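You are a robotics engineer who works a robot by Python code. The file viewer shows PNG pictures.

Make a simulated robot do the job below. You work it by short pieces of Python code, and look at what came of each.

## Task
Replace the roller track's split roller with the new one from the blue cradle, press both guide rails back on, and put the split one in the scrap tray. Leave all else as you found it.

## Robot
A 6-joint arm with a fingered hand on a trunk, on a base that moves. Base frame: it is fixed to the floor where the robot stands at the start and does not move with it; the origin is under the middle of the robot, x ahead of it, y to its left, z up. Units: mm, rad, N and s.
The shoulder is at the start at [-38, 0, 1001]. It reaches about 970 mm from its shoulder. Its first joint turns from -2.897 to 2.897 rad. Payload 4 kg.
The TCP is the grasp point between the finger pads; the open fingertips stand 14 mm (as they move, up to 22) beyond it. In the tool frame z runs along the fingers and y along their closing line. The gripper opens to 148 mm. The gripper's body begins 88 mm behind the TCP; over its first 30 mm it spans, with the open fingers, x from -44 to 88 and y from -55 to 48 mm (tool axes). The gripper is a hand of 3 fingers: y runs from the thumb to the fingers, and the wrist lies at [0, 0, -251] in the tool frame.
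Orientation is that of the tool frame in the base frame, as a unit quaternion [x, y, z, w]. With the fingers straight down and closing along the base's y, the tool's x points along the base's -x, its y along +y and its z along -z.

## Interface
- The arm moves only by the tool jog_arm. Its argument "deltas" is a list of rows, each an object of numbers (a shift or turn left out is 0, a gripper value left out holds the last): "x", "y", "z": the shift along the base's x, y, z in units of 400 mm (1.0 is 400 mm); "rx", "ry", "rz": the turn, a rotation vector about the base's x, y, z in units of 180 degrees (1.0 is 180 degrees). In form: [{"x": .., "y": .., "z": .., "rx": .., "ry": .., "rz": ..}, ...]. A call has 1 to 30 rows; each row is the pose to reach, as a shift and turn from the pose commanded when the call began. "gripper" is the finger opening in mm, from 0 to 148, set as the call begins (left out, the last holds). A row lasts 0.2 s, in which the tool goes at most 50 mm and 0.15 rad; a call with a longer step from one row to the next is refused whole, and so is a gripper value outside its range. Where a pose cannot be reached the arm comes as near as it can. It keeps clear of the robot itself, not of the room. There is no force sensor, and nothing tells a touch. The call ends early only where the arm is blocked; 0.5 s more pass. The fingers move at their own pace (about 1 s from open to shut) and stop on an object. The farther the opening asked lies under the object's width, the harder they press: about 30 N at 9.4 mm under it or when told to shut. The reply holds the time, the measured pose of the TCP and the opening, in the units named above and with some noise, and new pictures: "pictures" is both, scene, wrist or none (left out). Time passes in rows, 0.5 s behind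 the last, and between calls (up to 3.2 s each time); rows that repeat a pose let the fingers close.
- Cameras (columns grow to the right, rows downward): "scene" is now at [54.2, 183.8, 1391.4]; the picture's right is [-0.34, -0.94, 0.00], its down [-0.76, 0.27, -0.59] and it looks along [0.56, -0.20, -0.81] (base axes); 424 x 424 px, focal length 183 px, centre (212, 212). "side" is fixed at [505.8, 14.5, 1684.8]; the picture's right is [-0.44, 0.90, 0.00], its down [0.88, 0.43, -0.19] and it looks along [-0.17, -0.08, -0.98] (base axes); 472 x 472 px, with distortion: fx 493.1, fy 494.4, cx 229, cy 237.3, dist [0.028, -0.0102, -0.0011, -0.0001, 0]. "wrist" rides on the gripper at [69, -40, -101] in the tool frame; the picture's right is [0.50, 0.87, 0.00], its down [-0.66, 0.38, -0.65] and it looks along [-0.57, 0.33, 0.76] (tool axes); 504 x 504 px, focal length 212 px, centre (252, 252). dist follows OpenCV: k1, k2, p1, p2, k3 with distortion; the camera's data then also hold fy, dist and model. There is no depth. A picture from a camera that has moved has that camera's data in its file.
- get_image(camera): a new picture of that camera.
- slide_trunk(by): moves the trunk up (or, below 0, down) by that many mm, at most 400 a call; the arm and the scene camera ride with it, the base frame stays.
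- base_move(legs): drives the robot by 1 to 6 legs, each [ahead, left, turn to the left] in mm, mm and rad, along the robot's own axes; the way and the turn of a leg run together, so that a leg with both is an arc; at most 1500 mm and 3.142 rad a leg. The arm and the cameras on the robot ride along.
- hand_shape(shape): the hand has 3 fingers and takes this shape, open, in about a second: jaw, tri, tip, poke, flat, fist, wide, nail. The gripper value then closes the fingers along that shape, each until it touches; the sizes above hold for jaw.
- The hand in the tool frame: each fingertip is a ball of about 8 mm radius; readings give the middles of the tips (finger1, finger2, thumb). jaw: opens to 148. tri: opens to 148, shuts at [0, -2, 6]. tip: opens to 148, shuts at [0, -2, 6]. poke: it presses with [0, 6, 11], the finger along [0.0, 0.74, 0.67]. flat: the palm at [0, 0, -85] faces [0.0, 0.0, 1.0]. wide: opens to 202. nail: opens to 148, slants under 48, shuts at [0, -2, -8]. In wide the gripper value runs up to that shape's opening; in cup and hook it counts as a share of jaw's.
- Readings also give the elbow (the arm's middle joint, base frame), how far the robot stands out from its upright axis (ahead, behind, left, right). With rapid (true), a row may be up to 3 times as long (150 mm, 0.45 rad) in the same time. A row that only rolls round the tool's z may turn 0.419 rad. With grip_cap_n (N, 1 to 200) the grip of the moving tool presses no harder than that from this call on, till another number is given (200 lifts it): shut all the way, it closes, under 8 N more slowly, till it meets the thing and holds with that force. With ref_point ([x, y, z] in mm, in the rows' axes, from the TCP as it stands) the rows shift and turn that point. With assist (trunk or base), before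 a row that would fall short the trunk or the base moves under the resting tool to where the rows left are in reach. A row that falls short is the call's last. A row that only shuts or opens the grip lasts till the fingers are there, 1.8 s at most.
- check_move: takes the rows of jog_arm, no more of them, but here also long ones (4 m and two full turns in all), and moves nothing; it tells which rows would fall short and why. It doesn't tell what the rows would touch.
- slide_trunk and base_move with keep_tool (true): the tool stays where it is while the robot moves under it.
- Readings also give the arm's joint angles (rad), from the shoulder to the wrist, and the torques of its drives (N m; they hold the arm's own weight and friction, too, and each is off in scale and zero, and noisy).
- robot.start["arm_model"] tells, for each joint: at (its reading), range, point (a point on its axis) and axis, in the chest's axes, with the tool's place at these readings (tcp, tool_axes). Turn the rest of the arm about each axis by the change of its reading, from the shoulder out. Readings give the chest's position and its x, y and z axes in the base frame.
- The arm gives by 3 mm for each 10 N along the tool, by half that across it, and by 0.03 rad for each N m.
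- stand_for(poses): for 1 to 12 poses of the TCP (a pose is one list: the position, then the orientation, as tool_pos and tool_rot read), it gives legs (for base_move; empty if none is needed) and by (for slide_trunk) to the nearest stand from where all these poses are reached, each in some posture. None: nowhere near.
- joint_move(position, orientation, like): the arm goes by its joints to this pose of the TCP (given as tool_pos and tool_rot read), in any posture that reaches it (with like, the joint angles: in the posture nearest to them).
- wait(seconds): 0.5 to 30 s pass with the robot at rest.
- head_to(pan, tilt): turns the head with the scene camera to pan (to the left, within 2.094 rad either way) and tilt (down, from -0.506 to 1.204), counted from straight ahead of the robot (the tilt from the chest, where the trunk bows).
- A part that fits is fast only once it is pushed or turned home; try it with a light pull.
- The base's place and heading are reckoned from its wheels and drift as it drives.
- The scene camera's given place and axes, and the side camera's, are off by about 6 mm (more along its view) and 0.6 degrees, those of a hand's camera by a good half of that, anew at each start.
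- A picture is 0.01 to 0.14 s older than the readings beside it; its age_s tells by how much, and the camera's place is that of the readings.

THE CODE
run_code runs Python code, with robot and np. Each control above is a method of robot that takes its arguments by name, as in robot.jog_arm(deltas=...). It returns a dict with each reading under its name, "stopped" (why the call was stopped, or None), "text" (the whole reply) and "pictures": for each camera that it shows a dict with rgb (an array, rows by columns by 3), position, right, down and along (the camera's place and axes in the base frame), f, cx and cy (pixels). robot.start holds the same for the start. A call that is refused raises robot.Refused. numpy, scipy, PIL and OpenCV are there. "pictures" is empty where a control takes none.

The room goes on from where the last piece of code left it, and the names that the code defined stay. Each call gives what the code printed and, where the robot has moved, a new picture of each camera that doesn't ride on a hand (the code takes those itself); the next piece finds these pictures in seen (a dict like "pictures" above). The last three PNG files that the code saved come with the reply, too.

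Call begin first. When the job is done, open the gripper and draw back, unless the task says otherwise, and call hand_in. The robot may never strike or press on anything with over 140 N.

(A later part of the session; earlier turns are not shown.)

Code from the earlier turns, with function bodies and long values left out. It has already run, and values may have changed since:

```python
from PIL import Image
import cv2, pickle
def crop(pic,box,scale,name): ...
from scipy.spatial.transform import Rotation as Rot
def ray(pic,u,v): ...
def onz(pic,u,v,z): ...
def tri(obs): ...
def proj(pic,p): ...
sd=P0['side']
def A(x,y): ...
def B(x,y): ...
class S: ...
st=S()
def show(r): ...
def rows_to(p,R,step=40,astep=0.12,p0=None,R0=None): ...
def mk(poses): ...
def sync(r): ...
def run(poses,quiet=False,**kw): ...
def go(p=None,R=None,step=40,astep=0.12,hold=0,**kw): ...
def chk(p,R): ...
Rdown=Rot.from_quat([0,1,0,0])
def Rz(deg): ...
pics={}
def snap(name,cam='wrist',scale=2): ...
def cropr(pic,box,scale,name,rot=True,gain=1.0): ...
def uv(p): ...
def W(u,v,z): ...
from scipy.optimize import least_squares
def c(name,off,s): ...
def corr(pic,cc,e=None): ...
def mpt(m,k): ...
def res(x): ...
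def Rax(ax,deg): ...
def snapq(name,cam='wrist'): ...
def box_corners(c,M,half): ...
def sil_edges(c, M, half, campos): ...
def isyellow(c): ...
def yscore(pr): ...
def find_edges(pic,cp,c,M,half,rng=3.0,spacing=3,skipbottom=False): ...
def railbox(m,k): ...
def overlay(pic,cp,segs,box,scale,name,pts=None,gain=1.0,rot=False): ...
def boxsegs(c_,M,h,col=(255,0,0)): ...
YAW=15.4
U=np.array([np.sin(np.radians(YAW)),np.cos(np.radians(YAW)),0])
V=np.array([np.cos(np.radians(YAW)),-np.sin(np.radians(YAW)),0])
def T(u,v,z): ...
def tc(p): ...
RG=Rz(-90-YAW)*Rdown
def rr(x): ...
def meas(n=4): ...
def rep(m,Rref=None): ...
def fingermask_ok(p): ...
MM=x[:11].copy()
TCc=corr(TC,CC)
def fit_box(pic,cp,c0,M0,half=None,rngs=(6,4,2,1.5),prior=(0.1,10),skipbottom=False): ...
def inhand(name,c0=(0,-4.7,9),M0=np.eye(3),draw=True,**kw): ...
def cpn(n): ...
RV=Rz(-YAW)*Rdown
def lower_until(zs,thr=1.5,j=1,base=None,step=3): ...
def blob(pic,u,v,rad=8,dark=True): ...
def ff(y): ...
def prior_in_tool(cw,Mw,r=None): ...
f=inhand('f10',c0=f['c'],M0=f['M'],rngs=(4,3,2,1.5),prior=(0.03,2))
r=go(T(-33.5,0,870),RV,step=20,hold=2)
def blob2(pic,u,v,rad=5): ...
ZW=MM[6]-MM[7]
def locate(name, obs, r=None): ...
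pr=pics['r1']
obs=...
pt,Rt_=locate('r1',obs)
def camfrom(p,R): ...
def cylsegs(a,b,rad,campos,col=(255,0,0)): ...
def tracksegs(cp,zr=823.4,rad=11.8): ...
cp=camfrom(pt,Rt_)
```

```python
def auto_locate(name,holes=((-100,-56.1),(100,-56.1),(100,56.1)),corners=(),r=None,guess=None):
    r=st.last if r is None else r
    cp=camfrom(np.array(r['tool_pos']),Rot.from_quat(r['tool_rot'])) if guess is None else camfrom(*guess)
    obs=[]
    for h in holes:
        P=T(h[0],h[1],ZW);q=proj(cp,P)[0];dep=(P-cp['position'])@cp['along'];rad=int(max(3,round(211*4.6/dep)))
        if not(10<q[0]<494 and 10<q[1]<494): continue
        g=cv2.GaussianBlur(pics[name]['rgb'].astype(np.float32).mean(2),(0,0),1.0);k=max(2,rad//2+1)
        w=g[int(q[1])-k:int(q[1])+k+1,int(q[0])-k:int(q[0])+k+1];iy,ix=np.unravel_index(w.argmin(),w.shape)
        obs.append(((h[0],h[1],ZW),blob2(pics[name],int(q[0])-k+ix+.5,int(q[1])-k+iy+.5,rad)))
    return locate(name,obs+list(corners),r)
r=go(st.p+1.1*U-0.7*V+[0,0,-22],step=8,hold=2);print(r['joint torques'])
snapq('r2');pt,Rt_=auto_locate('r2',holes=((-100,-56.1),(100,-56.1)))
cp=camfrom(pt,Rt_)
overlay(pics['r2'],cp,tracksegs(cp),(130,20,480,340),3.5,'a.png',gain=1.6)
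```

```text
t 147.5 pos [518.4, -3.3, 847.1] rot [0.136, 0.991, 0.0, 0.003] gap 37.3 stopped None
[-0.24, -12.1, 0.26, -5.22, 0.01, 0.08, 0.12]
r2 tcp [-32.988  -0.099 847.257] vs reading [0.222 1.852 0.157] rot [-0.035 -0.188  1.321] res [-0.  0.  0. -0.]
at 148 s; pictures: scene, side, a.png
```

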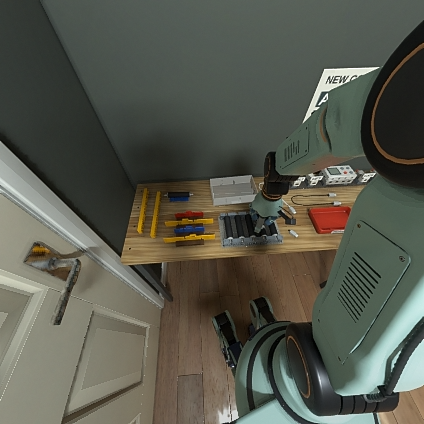

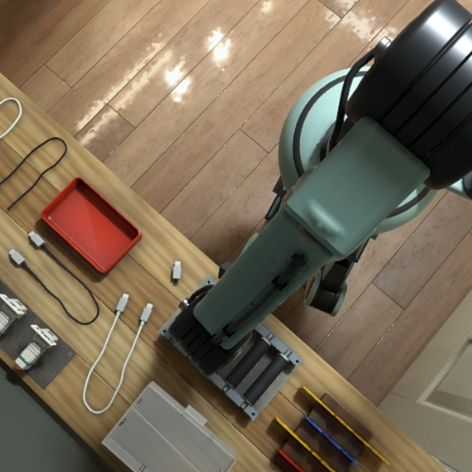

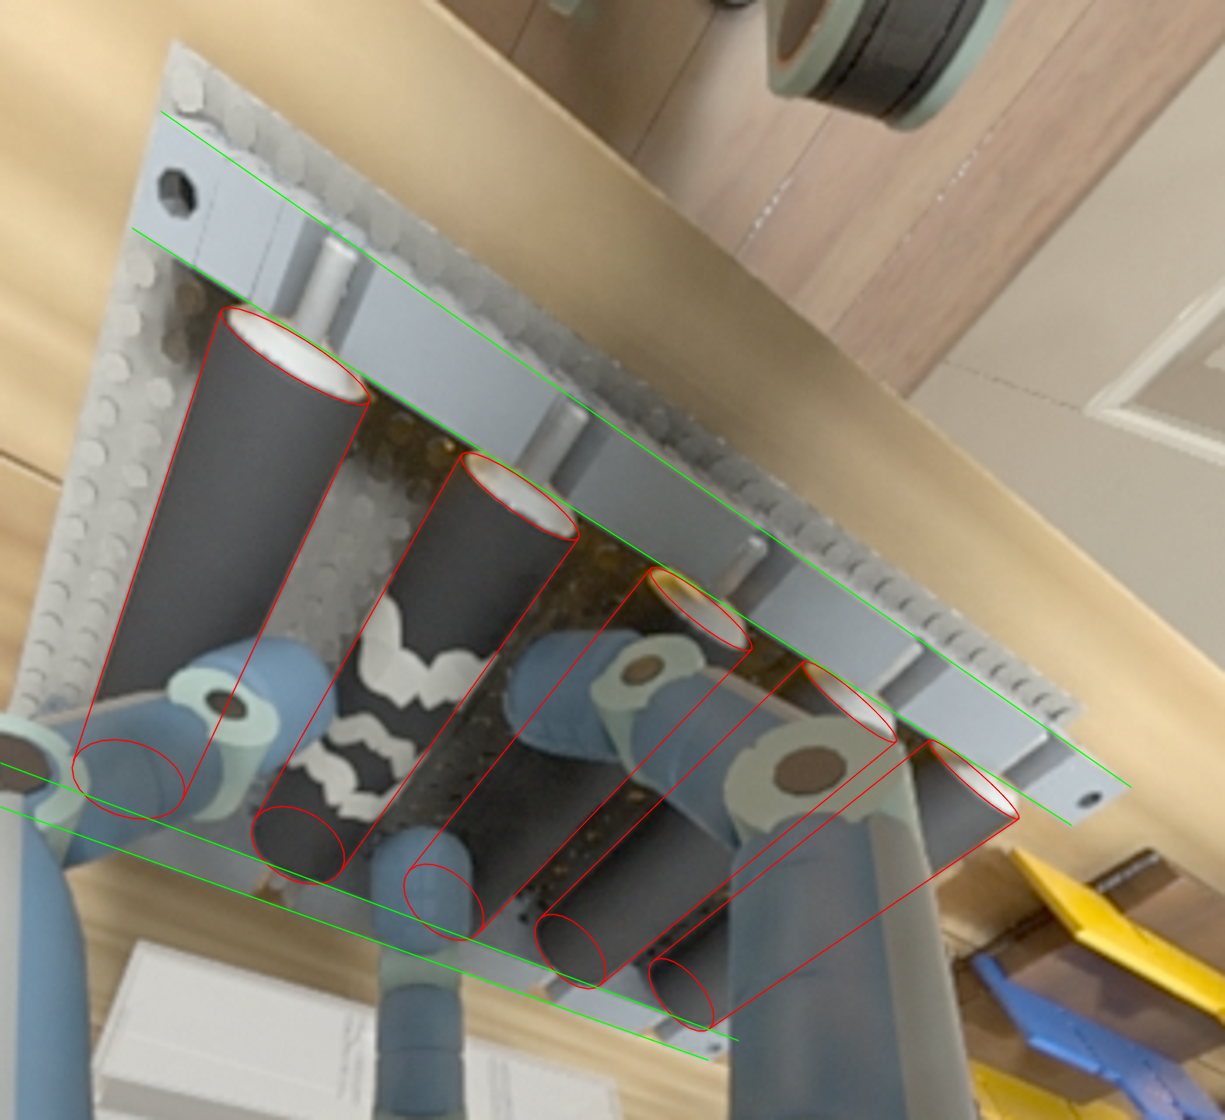

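```python
r=go(st.p-0.3*U+[0,0,-5],step=3,quiet=True);base=r['joint torques'][1];print(base,st.p[2],r['tool_pos'])
z=st.p[2]
r=lower_until([z-2,z-4,z-5.5,z-7,z-8.5],thr=1.2,base=base)
print(r['fingertips'])
snapq('r3');pt,Rt_=auto_locate('r3',holes=((-100,-56.1),(100,-56.1)))
cp=camfrom(pt,Rt_)
overlay(pics['r3'],cp,tracksegs(cp),(130,20,480,340),3.5,'a.png',gain=1.6)
```

```text
-12.95 843.0 [517.5, -3.2, 842.5]
cmd z 841.0 meas [-33.294  -0.372 840.2  ] tau [  0.32 -12.55  -5.07   0.03   0.07   0.05] tips z [5.9, 5.9, 6.1]
cmd z 839.0 meas [-33.49   -1.459 838.   ] tau [ -0.01 -12.96  -4.94   0.02   0.12   0.06] tips z [5.9, 5.9, 6.1]
cmd z 837.5 meas [-32.639  -1.382 836.5  ] tau [  0.29 -12.86  -4.96   0.01   0.1    0.06] tips z [5.9, 5.9, 6.1]
cmd z 836.0 meas [-34.281  -2.071 836.3  ] tau [  0.11 -12.78  -5.02   0.03   0.11   0.06] tips z [5.9, 5.9, 6.1]
cmd z 834.5 meas [-34.068  -1.3   834.5  ] tau [  0.27 -12.67  -4.89   0.06   0.09   0.01] tips z [5.9, 5.9, 6.1]
[[22.9, 12.0, 5.9], [-23.3, 12.7, 5.9], [0.3, -25.5, 6.1]]
r3 tcp [-32.919  -0.289 833.653] vs reading [ 1.149  1.01  -0.847] rot [-0.088 -0.345  1.481] res [-0.  0.  0. -0.]
at 151 s; pictures: scene, side, a.png
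```

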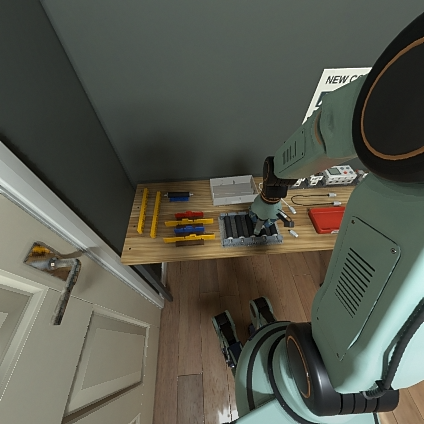

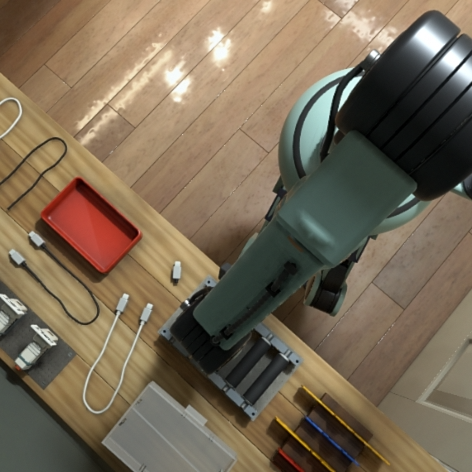

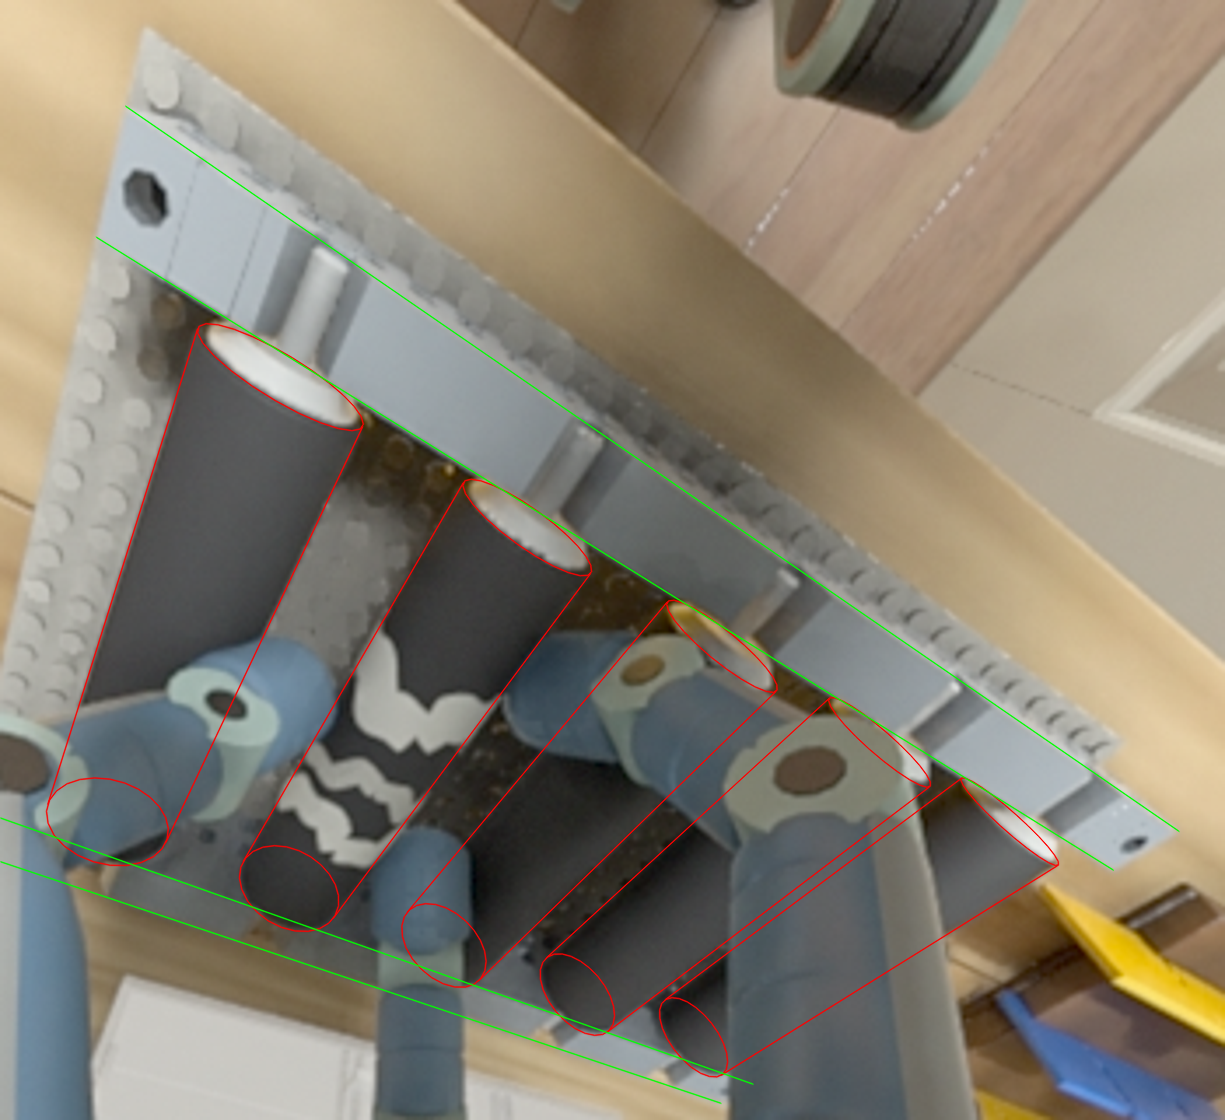

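```python
z=st.p[2]
r=lower_until([z-1.5,z-3,z-4.2],thr=0.9,base=-12.8)
print(r['fingertips'])
snapq('r4');pt,Rt_=auto_locate('r4',holes=((-100,-56.1),(100,-56.1)))
cp=camfrom(pt,Rt_)
overlay(pics['r4'],cp,tracksegs(cp),(130,20,480,340),3.5,'a.png',gain=1.6)
```

```text
cmd z 833.0 meas [-34.487  -0.562 833.9  ] tau [  0.06 -13.06  -4.9   -0.01   0.23   0.09] tips z [5.9, 5.9, 6.1]
cmd z 831.5 meas [-33.736  -1.599 831.5  ] tau [  0.26 -12.41  -4.03   0.06   0.19   0.04] tips z [5.9, 5.9, 5.6]
cmd z 830.3 meas [-33.736  -1.599 831.1  ] tau [ -0.04 -11.58  -3.93   0.08   0.01   0.08] tips z [5.9, 5.9, 6.5]
[[23.4, 10.6, 5.9], [-23.3, 12.7, 5.9], [-0.7, -24.9, 6.5]]
r4 tcp [-33.131  -0.006 830.744] vs reading [ 0.604  1.593 -0.356] rot [-0.039 -0.153  0.434] res [-0.  0.  0. -0.]
at 153 s; pictures: scene, side, a.png
```

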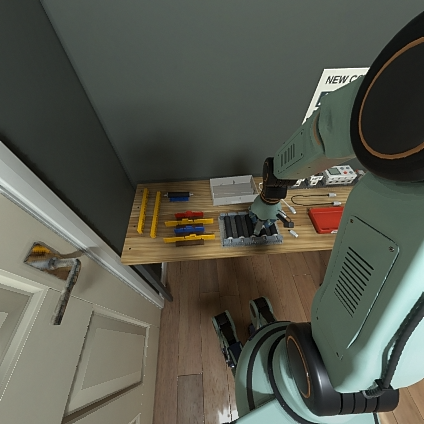

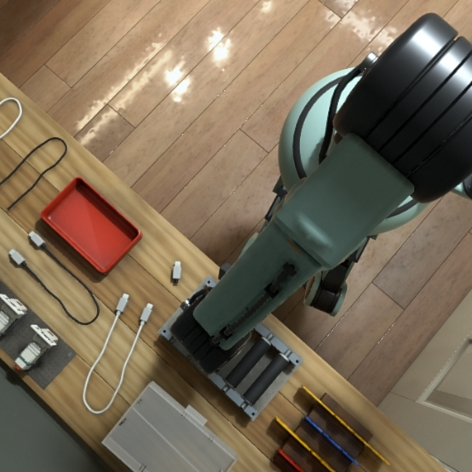

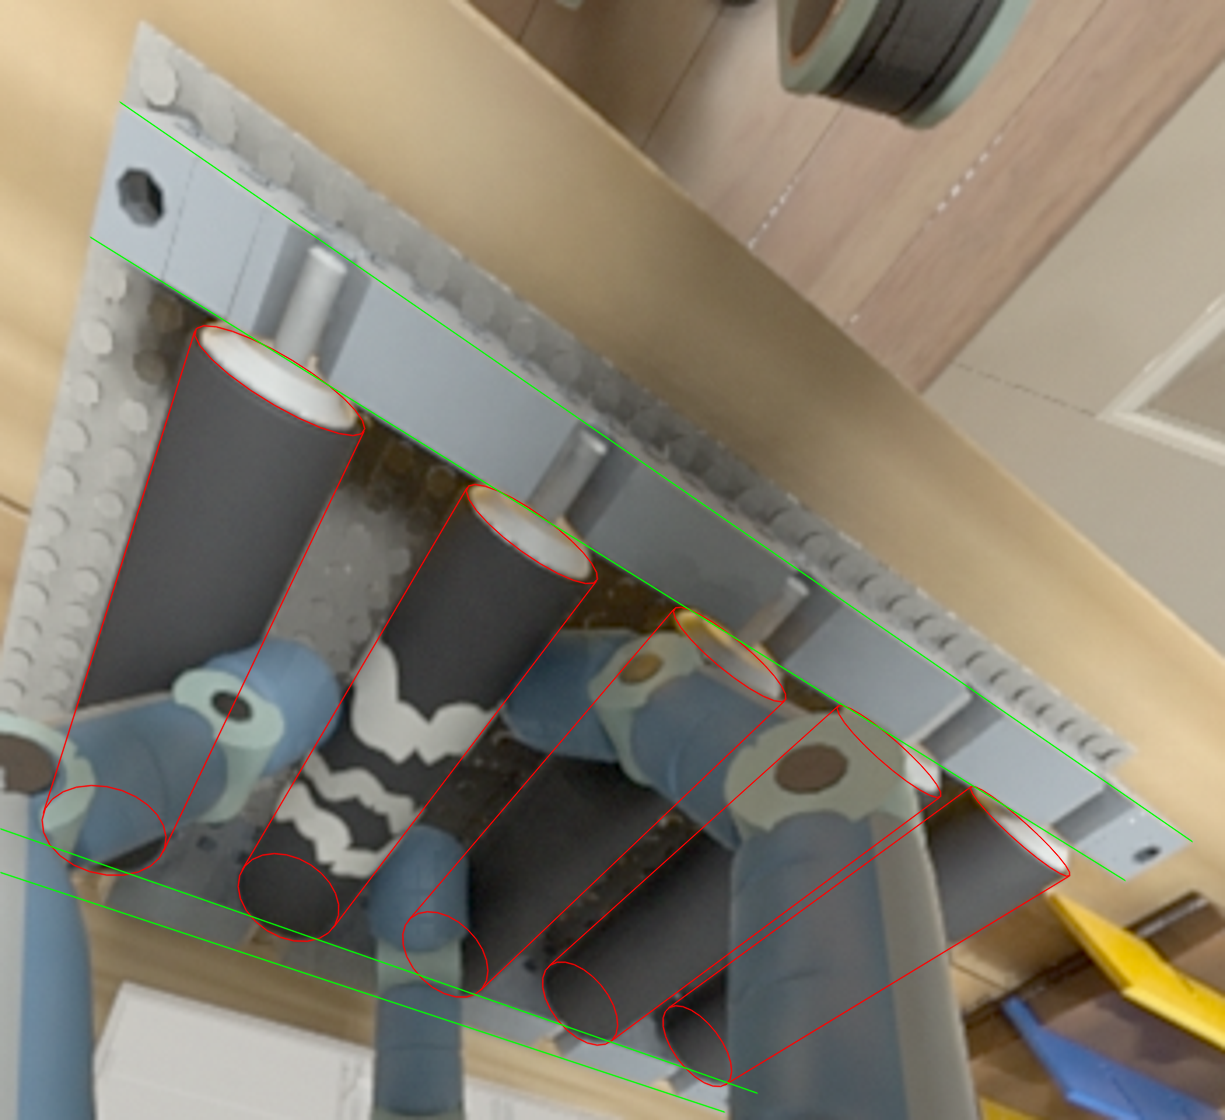

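```python
RREF=dict(p=st.p.copy(),R=st.R)
r=go(st.p+[0,0,0.7],quiet=True)
r=go(gripper=0,grip_cap_n=12,quiet=True);r=go(hold=2);print(r['fingertips'],r['joint torques'])
snapq('r5')
r=go(st.p+[0,0,12],step=2);print(r['fingertips'],r['joint torques'])
snapq('r6');pt,Rt_=auto_locate('r6',holes=((-100,-56.1),(100,-56.1)))
cp=camfrom(pt,Rt_)
overlay(pics['r6'],cp,tracksegs(cp),(130,20,480,340),3.5,'a.png',gain=1.6)
```

```text
t 154.8 pos [519.6, -2.9, 830.8] rot [0.136, 0.991, 0.0, 0.002] gap 26.6 stopped None
[[19.2, 11.5, 6.7], [-11.0, 9.8, 8.4], [0.6, -25.9, 5.7]] [1.54, -12.1, 0.36, -4.17, -0.58, 0.19, 0.13]
t 156.3 pos [520.1, -4.4, 842.0] rot [0.137, 0.991, 0.001, 0.002] gap 24.2 stopped None
[[9.6, 8.7, 2.0], [-1.3, 7.4, 5.4], [0.6, -25.9, 5.7]] [0.29, -12.14, 0.24, -5.2, -0.17, 0.44, 0.06]
r6 tcp [-33.273   0.386 841.385] vs reading [ 0.547  0.406 -0.615] rot [-0.07  -0.425  2.726] res [-0.   0.   0.  -0.1]
at 156 s; pictures: scene, side, a.png
```

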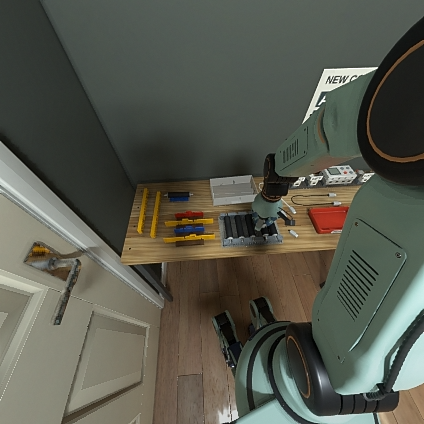

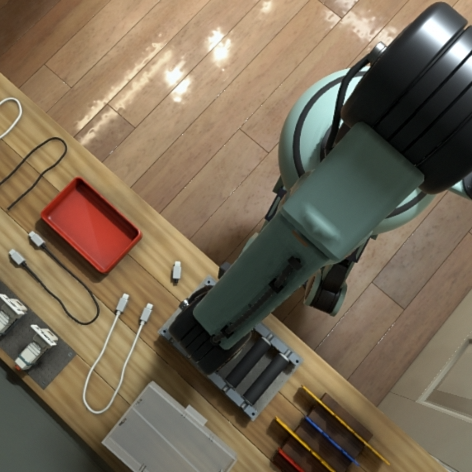

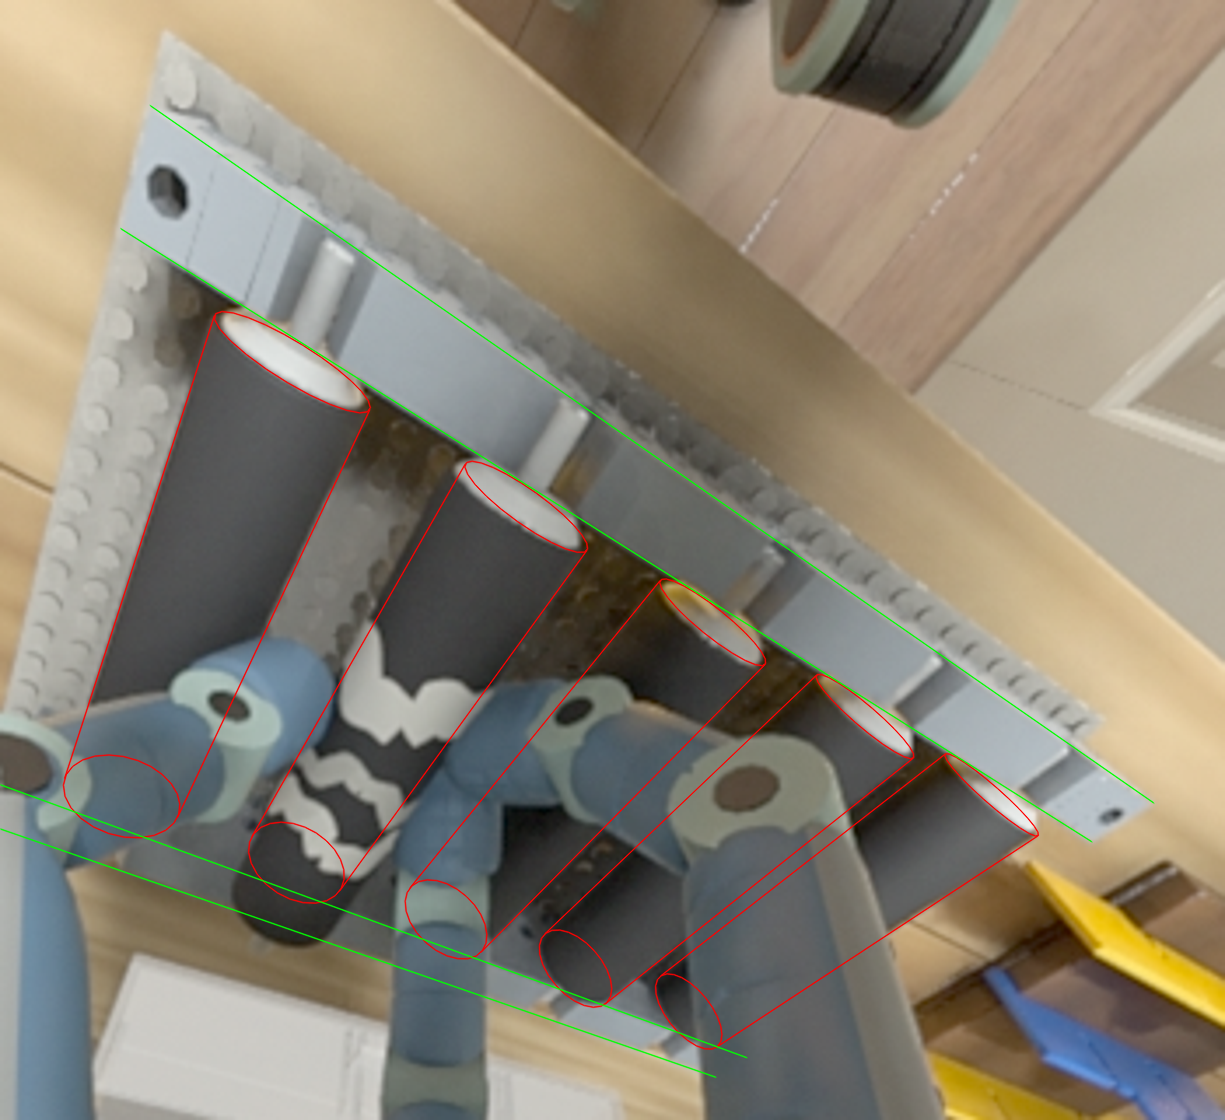

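```python
r=go(RREF['p']+[0,0,2.5],step=2,hold=1);print(r['fingertips'],r['joint torques'])
r=go(gripper=36,grip_cap_n=200,hold=4);print(r['fingertips'],r['joint torques'])
r=go(RREF['p']+[0,0,0.3],step=2,hold=1);print(r['fingertips'],r['joint torques'])
snapq('r7');pt,Rt_=auto_locate('r7',holes=((-100,-56.1),(100,-56.1)))
cp=camfrom(pt,Rt_)
overlay(pics['r7'],cp,tracksegs(cp),(130,20,480,340),3.5,'a.png',gain=1.6)
```

```text
t 157.8 pos [519.1, -3.1, 834.7] rot [0.136, 0.991, 0.0, 0.002] gap 24.1 stopped None
[[9.9, 7.9, 2.0], [-1.3, 7.4, 5.4], [0.6, -25.9, 5.7]] [-0.05, -9.48, 0.24, -2.32, -0.16, 0.83, 0.11]
t 159.9 pos [520.5, -0.9, 832.4] rot [0.135, 0.991, -0.002, 0.002] gap 34.4 stopped None
[[13.7, 9.4, 1.8], [-8.2, 10.4, 4.1], [0.4, -30.3, 5.4]] [3.68, -11.26, 0.17, -3.28, -1.35, 0.43, 0.18]
t 160.8 pos [518.9, -0.4, 832.7] rot [0.135, 0.991, -0.002, 0.002] gap 35.1 stopped None
[[13.7, 9.4, 1.8], [-8.2, 10.4, 4.1], [0.4, -30.3, 5.4]] [4.64, -9.6, 0.28, -2.77, -1.7, 0.26, 0.16]
r7 tcp [-30.15    0.322 831.475] vs reading [ 0.131  2.561 -1.225] rot [-0.123 -0.484  1.403] res [-0.  0.  0. -0.]
at 161 s; pictures: scene, side, a.png
```

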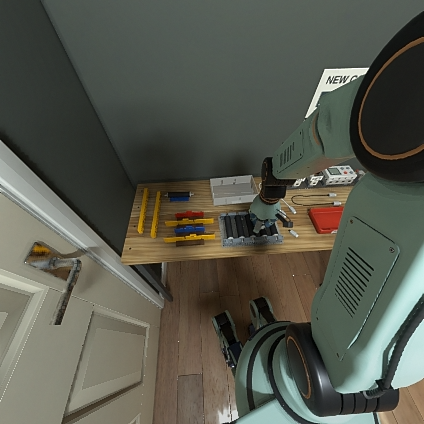

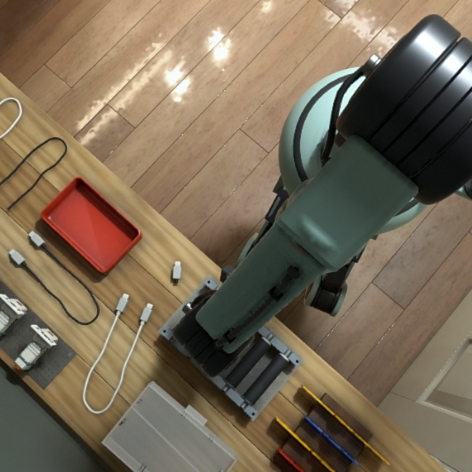

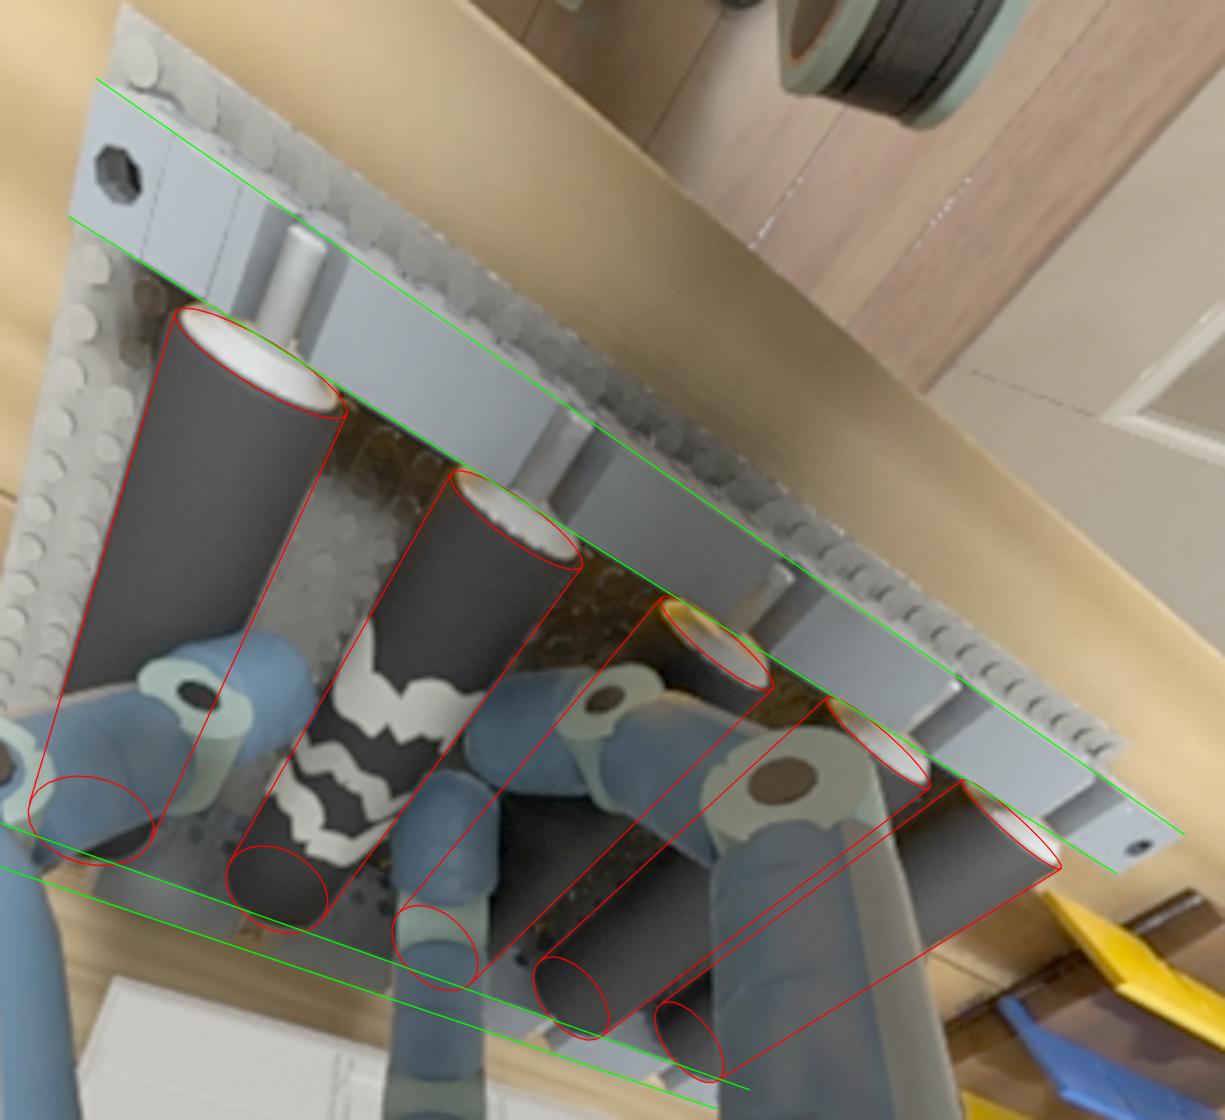

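```python
r=go(st.p+[0,0,8],step=2,quiet=True);print(r['fingertips'],r['joint torques'])
r=go(st.p+[0,0,17],step=4,hold=2);print(r['fingertips'],r['joint torques'])
r=go(gripper=60,hold=3,quiet=True);print(r['fingertips'])
r=go(gripper=37,hold=3,quiet=True);print(r['fingertips'])
snapq('r8');pt,Rt_=auto_locate('r8',holes=((-100,-56.1),(100,-56.1)))
cp=camfrom(pt,Rt_)
overlay(pics['r8'],cp,tracksegs(cp),(130,20,480,340),3.5,'a.png',gain=1.6)
```

```text
[[13.7, 9.4, 1.8], [-8.2, 10.4, 4.1], [0.1, -32.4, 5.8]] [3.71, -11.07, 0.21, -3.89, -1.54, 0.16, 0.14]
t 163.8 pos [519.7, -4.4, 854.7] rot [0.138, 0.99, 0.0, 0.001] gap 35.3 stopped None
[[21.1, 12.8, 5.2], [-21.4, 13.1, 5.9], [0.2, -27.0, 6.1]] [0.28, -12.29, 0.19, -5.42, -0.01, 0.15, 0.08]
[[33.2, 19.4, 5.8], [-32.6, 19.5, 5.8], [-0.5, -37.9, 5.6]]
[[22.6, 13.2, 6.6], [-23.4, 13.5, 5.5], [0.1, -25.8, 6.1]]
r8 tcp [-33.041  -0.049 854.281] vs reading [ 0.885  0.357 -0.319] rot [-0.048 -0.417  4.996] res [-0.   0.1  0.1 -0.1]
at 167 s; pictures: scene, side, a.png
```

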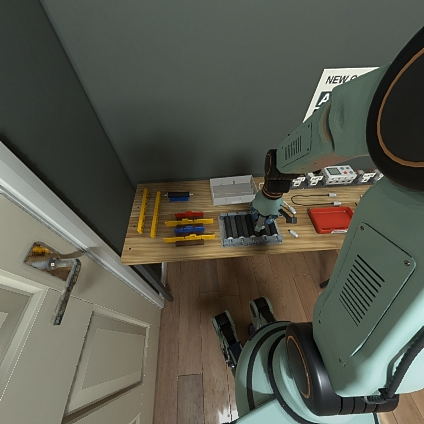

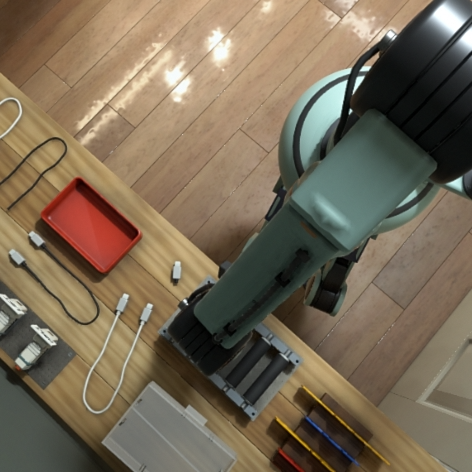

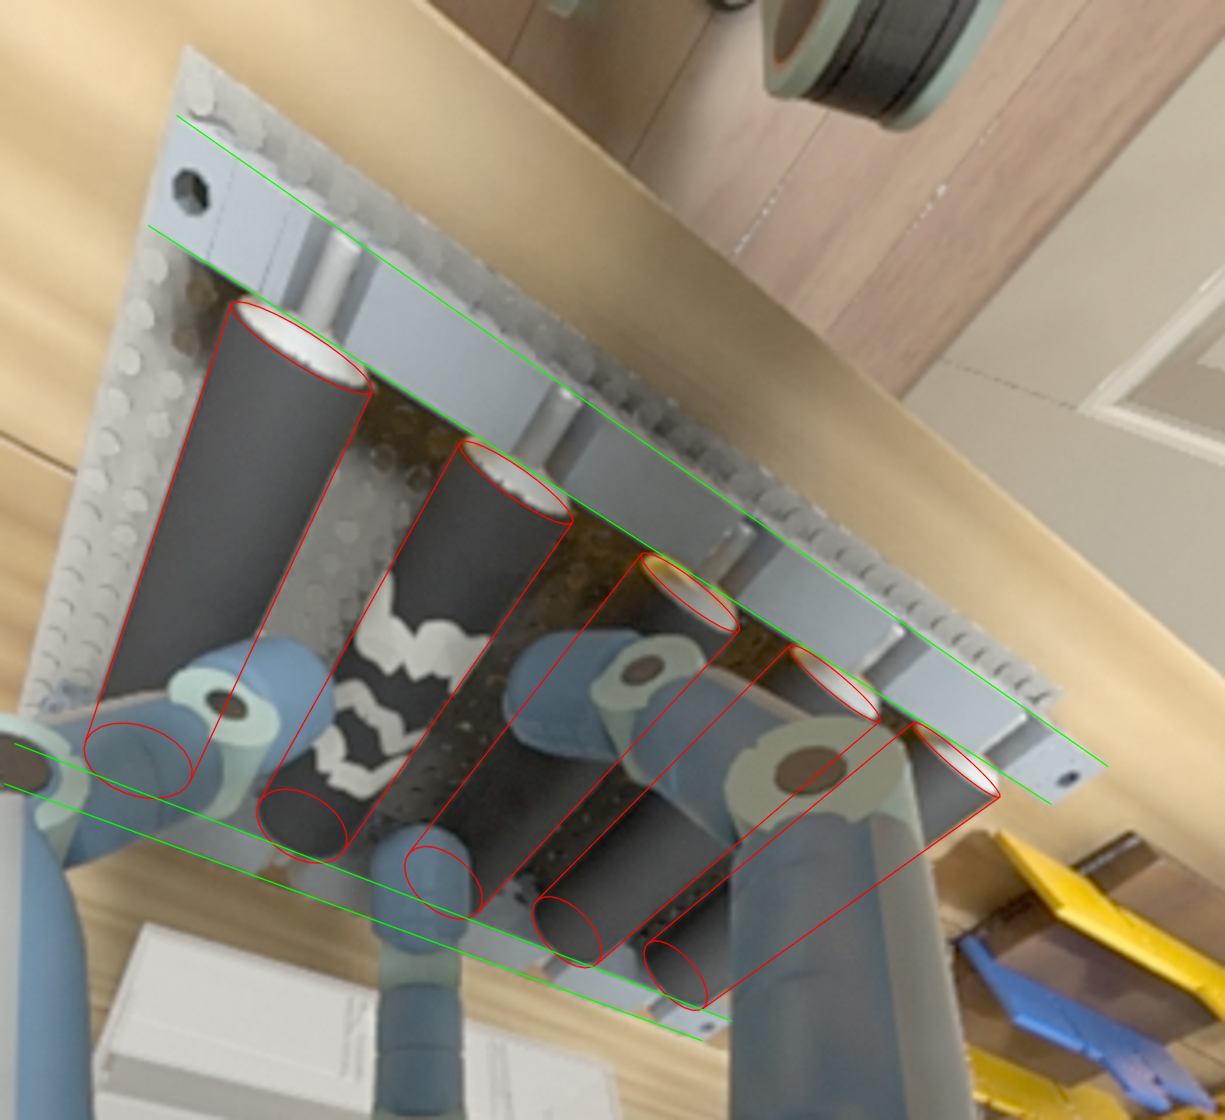

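```python
r=go(RREF['p']+[0,0,8],step=6,quiet=True)
r=go(RREF['p']+[0,0,0.3],step=2,hold=1);print(r['fingertips'],r['joint torques'])
for g in (31,26):
    r=go(gripper=g,hold=2,quiet=True);print(g,r['finger_gap'],r['fingertips'],r['joint torques'])
snapq('r9')
r=go(st.p+[0,0,12],step=2);print(r['fingertips'],r['joint torques'])
snapq('r10');pt,Rt_=auto_locate('r10',holes=((-100,-56.1),(100,-56.1)))
cp=camfrom(pt,Rt_)
overlay(pics['r10'],cp,tracksegs(cp)+cylsegs(T(-40,-46,833),T(-40,46,833),11.8,cp['position'],(0,255,255)),(130,20,480,340),3.5,'a.png',gain=1.6)
```

```text
t 169.2 pos [517.8, -3.9, 831.3] rot [0.137, 0.991, 0.0, 0.001] gap 36.6 stopped None
[[22.8, 11.6, 6.7], [-23.4, 13.5, 5.5], [0.2, -25.2, 6.0]] [-0.07, -11.63, 0.36, -4.25, -0.07, 0.18, 0.14]
31 29.5 [[13.9, 12.1, 4.0], [-13.0, 11.4, 3.9], [-0.2, -23.8, 6.1]] [0.02, -12.01, 0.36, -4.47, -0.03, 0.15, 0.09]
26 27.9 [[8.7, 10.6, 2.6], [-8.2, 9.5, 1.5], [-0.2, -23.8, 6.1]] [0.13, -12.65, 0.29, -4.67, -0.05, 0.23, 0.1]
t 173.5 pos [518.9, -3.8, 841.4] rot [0.138, 0.99, 0.0, 0.001] gap 28.8 stopped None
[[9.6, 11.3, 1.4], [-9.9, 11.0, 1.5], [-0.2, -23.8, 6.1]] [0.27, -12.45, 0.31, -5.27, 0.01, 0.13, 0.05]
r10 tcp [-33.194  -0.016 841.52 ] vs reading [0.365 1.32  0.12 ] rot [-0.014 -0.454  4.843] res [-0.   0.1  0.1 -0.1]
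at 173 s; pictures: scene, side, a.png
```

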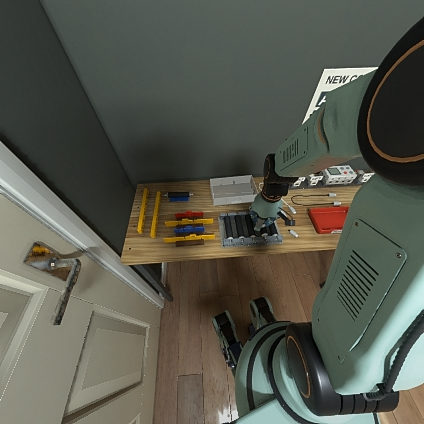

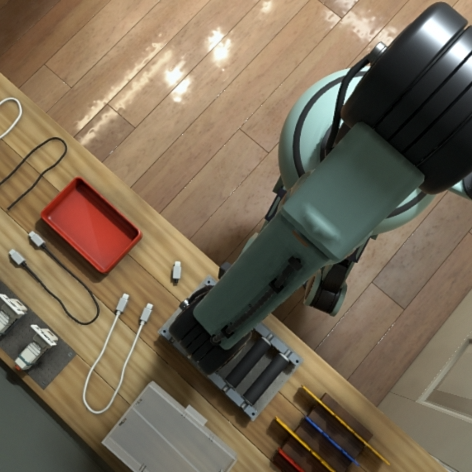

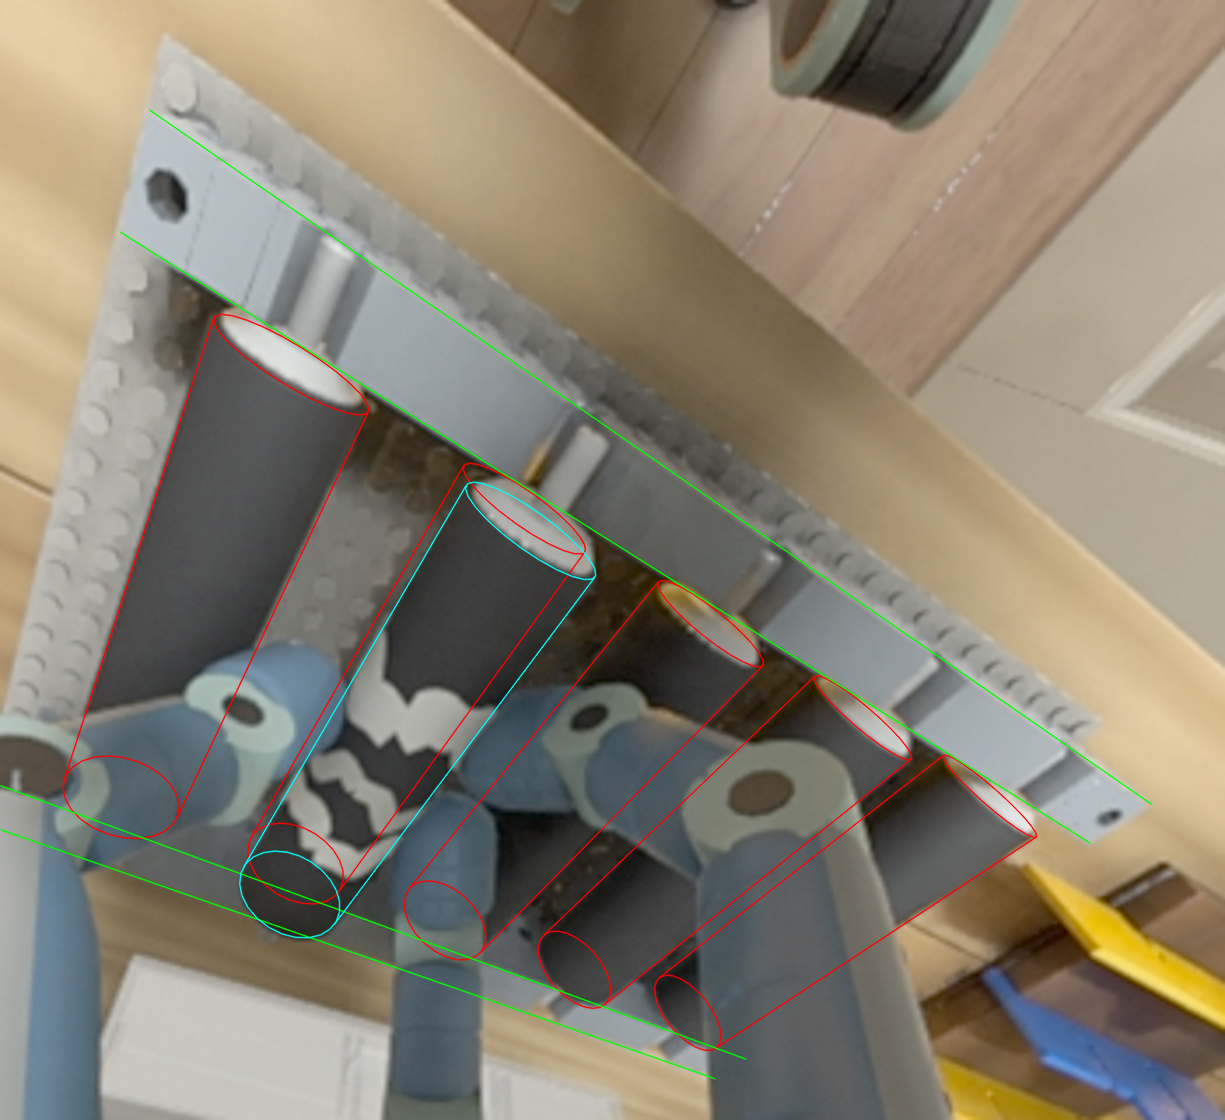

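```python
r=robot.wait(seconds=3);print(r['fingertips'],r['finger_gap'])
snapq('r11')
Image.fromarray(np.hstack([pics[k]['rgb'][100:320,170:340] for k in('r10','r11')])).resize((1360,880),Image.BICUBIC).save('a.png')
for s_,g in [((143,235),(372,592)),((104,274),(472,620)),((40,214),(410,708)),((77,177),(316,692))]:
    for gg in [(372,592),(472,620),(410,708),(316,692)]:
        p,e=tri([(sd,*s_),(cpn('g45'),gg[0]/2,gg[1]/2)])
        if e.max()<9 and 800<p[2]<850: print(s_,gg,tc(p),e)
print(tc(onz(sd,211,284,829)),tc(onz(sd,295,362,829)))
```

```text
[[9.6, 11.3, 1.4], [-9.9, 11.0, 1.5], [-0.2, -23.8, 6.1]] 28.4
(143, 235) (372, 592) [-250.594  -41.055  802.752] [3.074 3.074]
(40, 214) (410, 708) [-405.895   56.779  825.686] [6.517 6.517]
(77, 177) (316, 692) [-405.747  -40.982  829.877] [0.591 0.591]
[-96.787 -58.89  829.   ] [ 96.549 -55.58  829.   ]
at 176 s; pictures: scene, side, a.png
```

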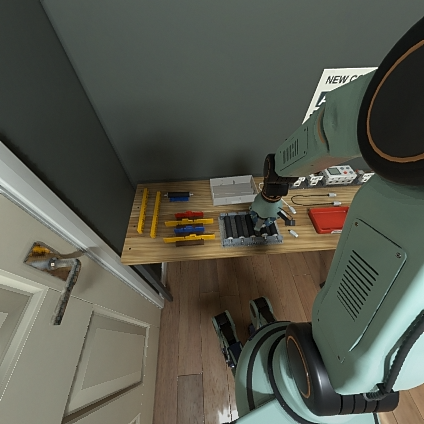

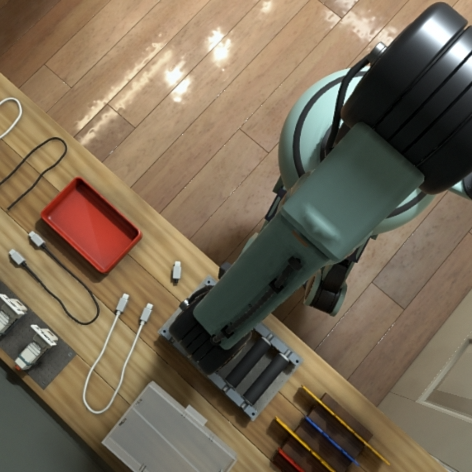

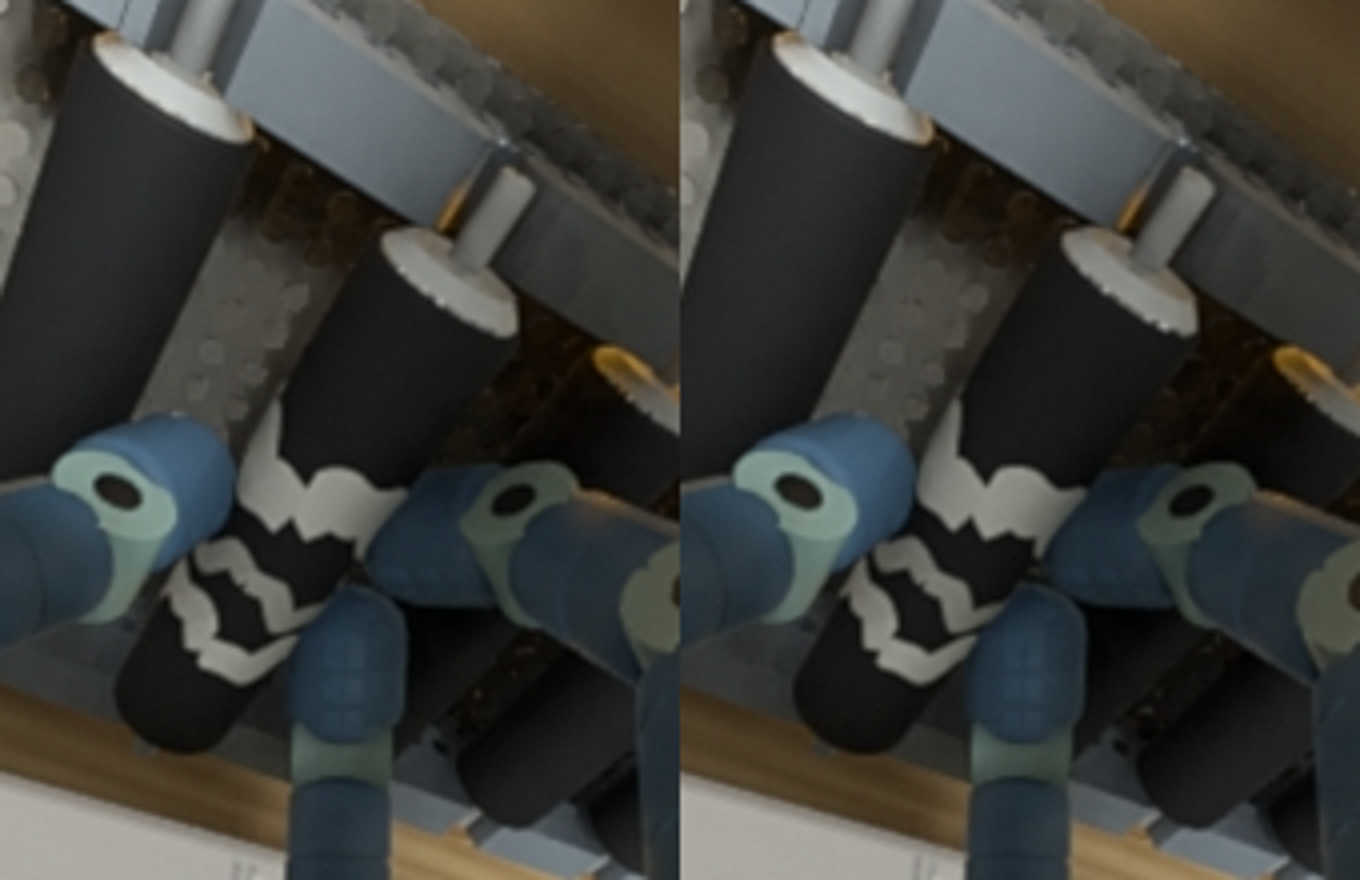

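```python
cs=np.array([tc(onz(sd,*q,830)) for q in [(143,235),(104,274),(40,214),(77,177)]]);print(cs,cs.mean(0))
r=go(T(-33.3,0,875),step=7,quiet=True)
r=go(T(-326,14,875),RG,step=20,astep=0.11,hold=1);print(r['fingertips'])
snap('r12')
```

```text
[[-244.164  -43.273  830.   ]
 [-247.259   51.637  830.   ]
 [-406.337   50.346  830.   ]
 [-405.799  -41.563  830.   ]] [-325.89     4.287  830.   ]
t 181.3 pos [453.8, -291.7, 874.3] rot [0.796, 0.605, 0.002, 0.0] gap 28.4 stopped None
[[9.6, 11.3, 1.4], [-9.9, 11.0, 1.5], [-0.2, -23.8, 6.1]]
at 181 s; pictures: scene, side, r12.png
```

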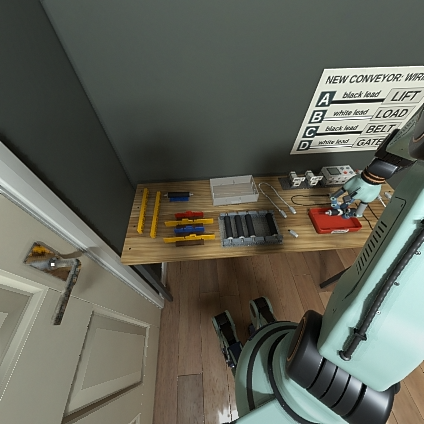

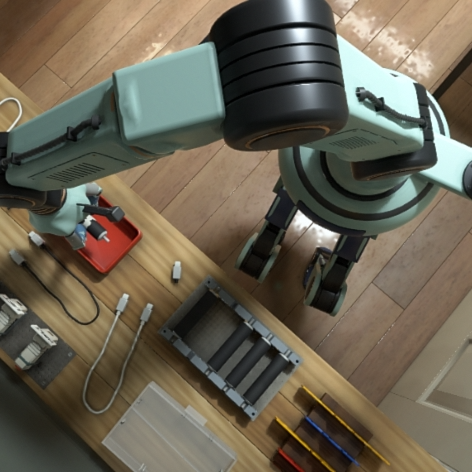

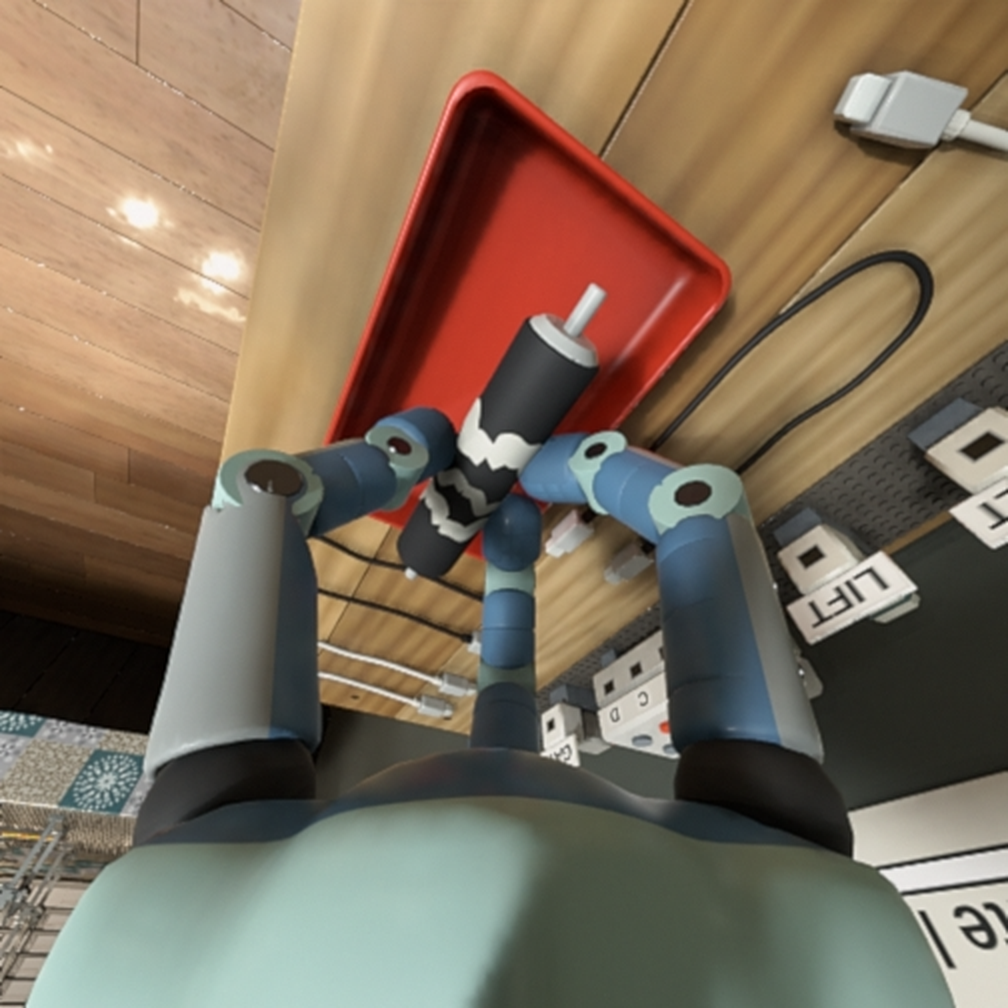

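```python
cp=cpn('r12')
for a,b in [((143,235),(472,68)),((104,274),(735,275))]:
    p,e=tri([(sd,*a),(cp,b[0]/2,b[1]/2),(cpn('g45'),*(np.array((372,592) if a[0]==143 else (472,620))/2))]);print(tc(p),e,tc(onz(cp,b[0]/2,b[1]/2,822)))
r=go(T(-326,13,832),step=10,quiet=True);base=r['joint torques'][1];print(r['joint torques'])
r=lower_until([828,825,823,821.5,820,818.5,817],thr=1.2,base=base)
snap('r13')
```

```text
[-247.315  -41.802  806.225] [3.677 1.956 3.495] [-246.464  -41.482  822.   ]
[-247.499   58.462  806.237] [7.709 5.866 4.769] [-245.439   55.745  822.   ]
[2.17, -18.39, 0.32, -5.68, 0.06, 0.1, 0.02]
cmd z 828.0 meas [-326.526   12.043  827.9  ] tau [  2.6  -17.37  -6.18   0.05   0.24   0.05] tips z [1.4, 1.5, 6.1]
cmd z 825.0 meas [-326.931   11.325  824.6  ] tau [  2.14 -17.87  -5.8    0.     0.12   0.05] tips z [1.4, 1.5, 6.1]
cmd z 823.0 meas [-325.754   11.831  822.9  ] tau [  2.48 -16.97  -4.73   0.04   0.18   0.01] tips z [1.4, 1.5, 6.1]
at 185 s; pictures: scene, side, r13.png
```

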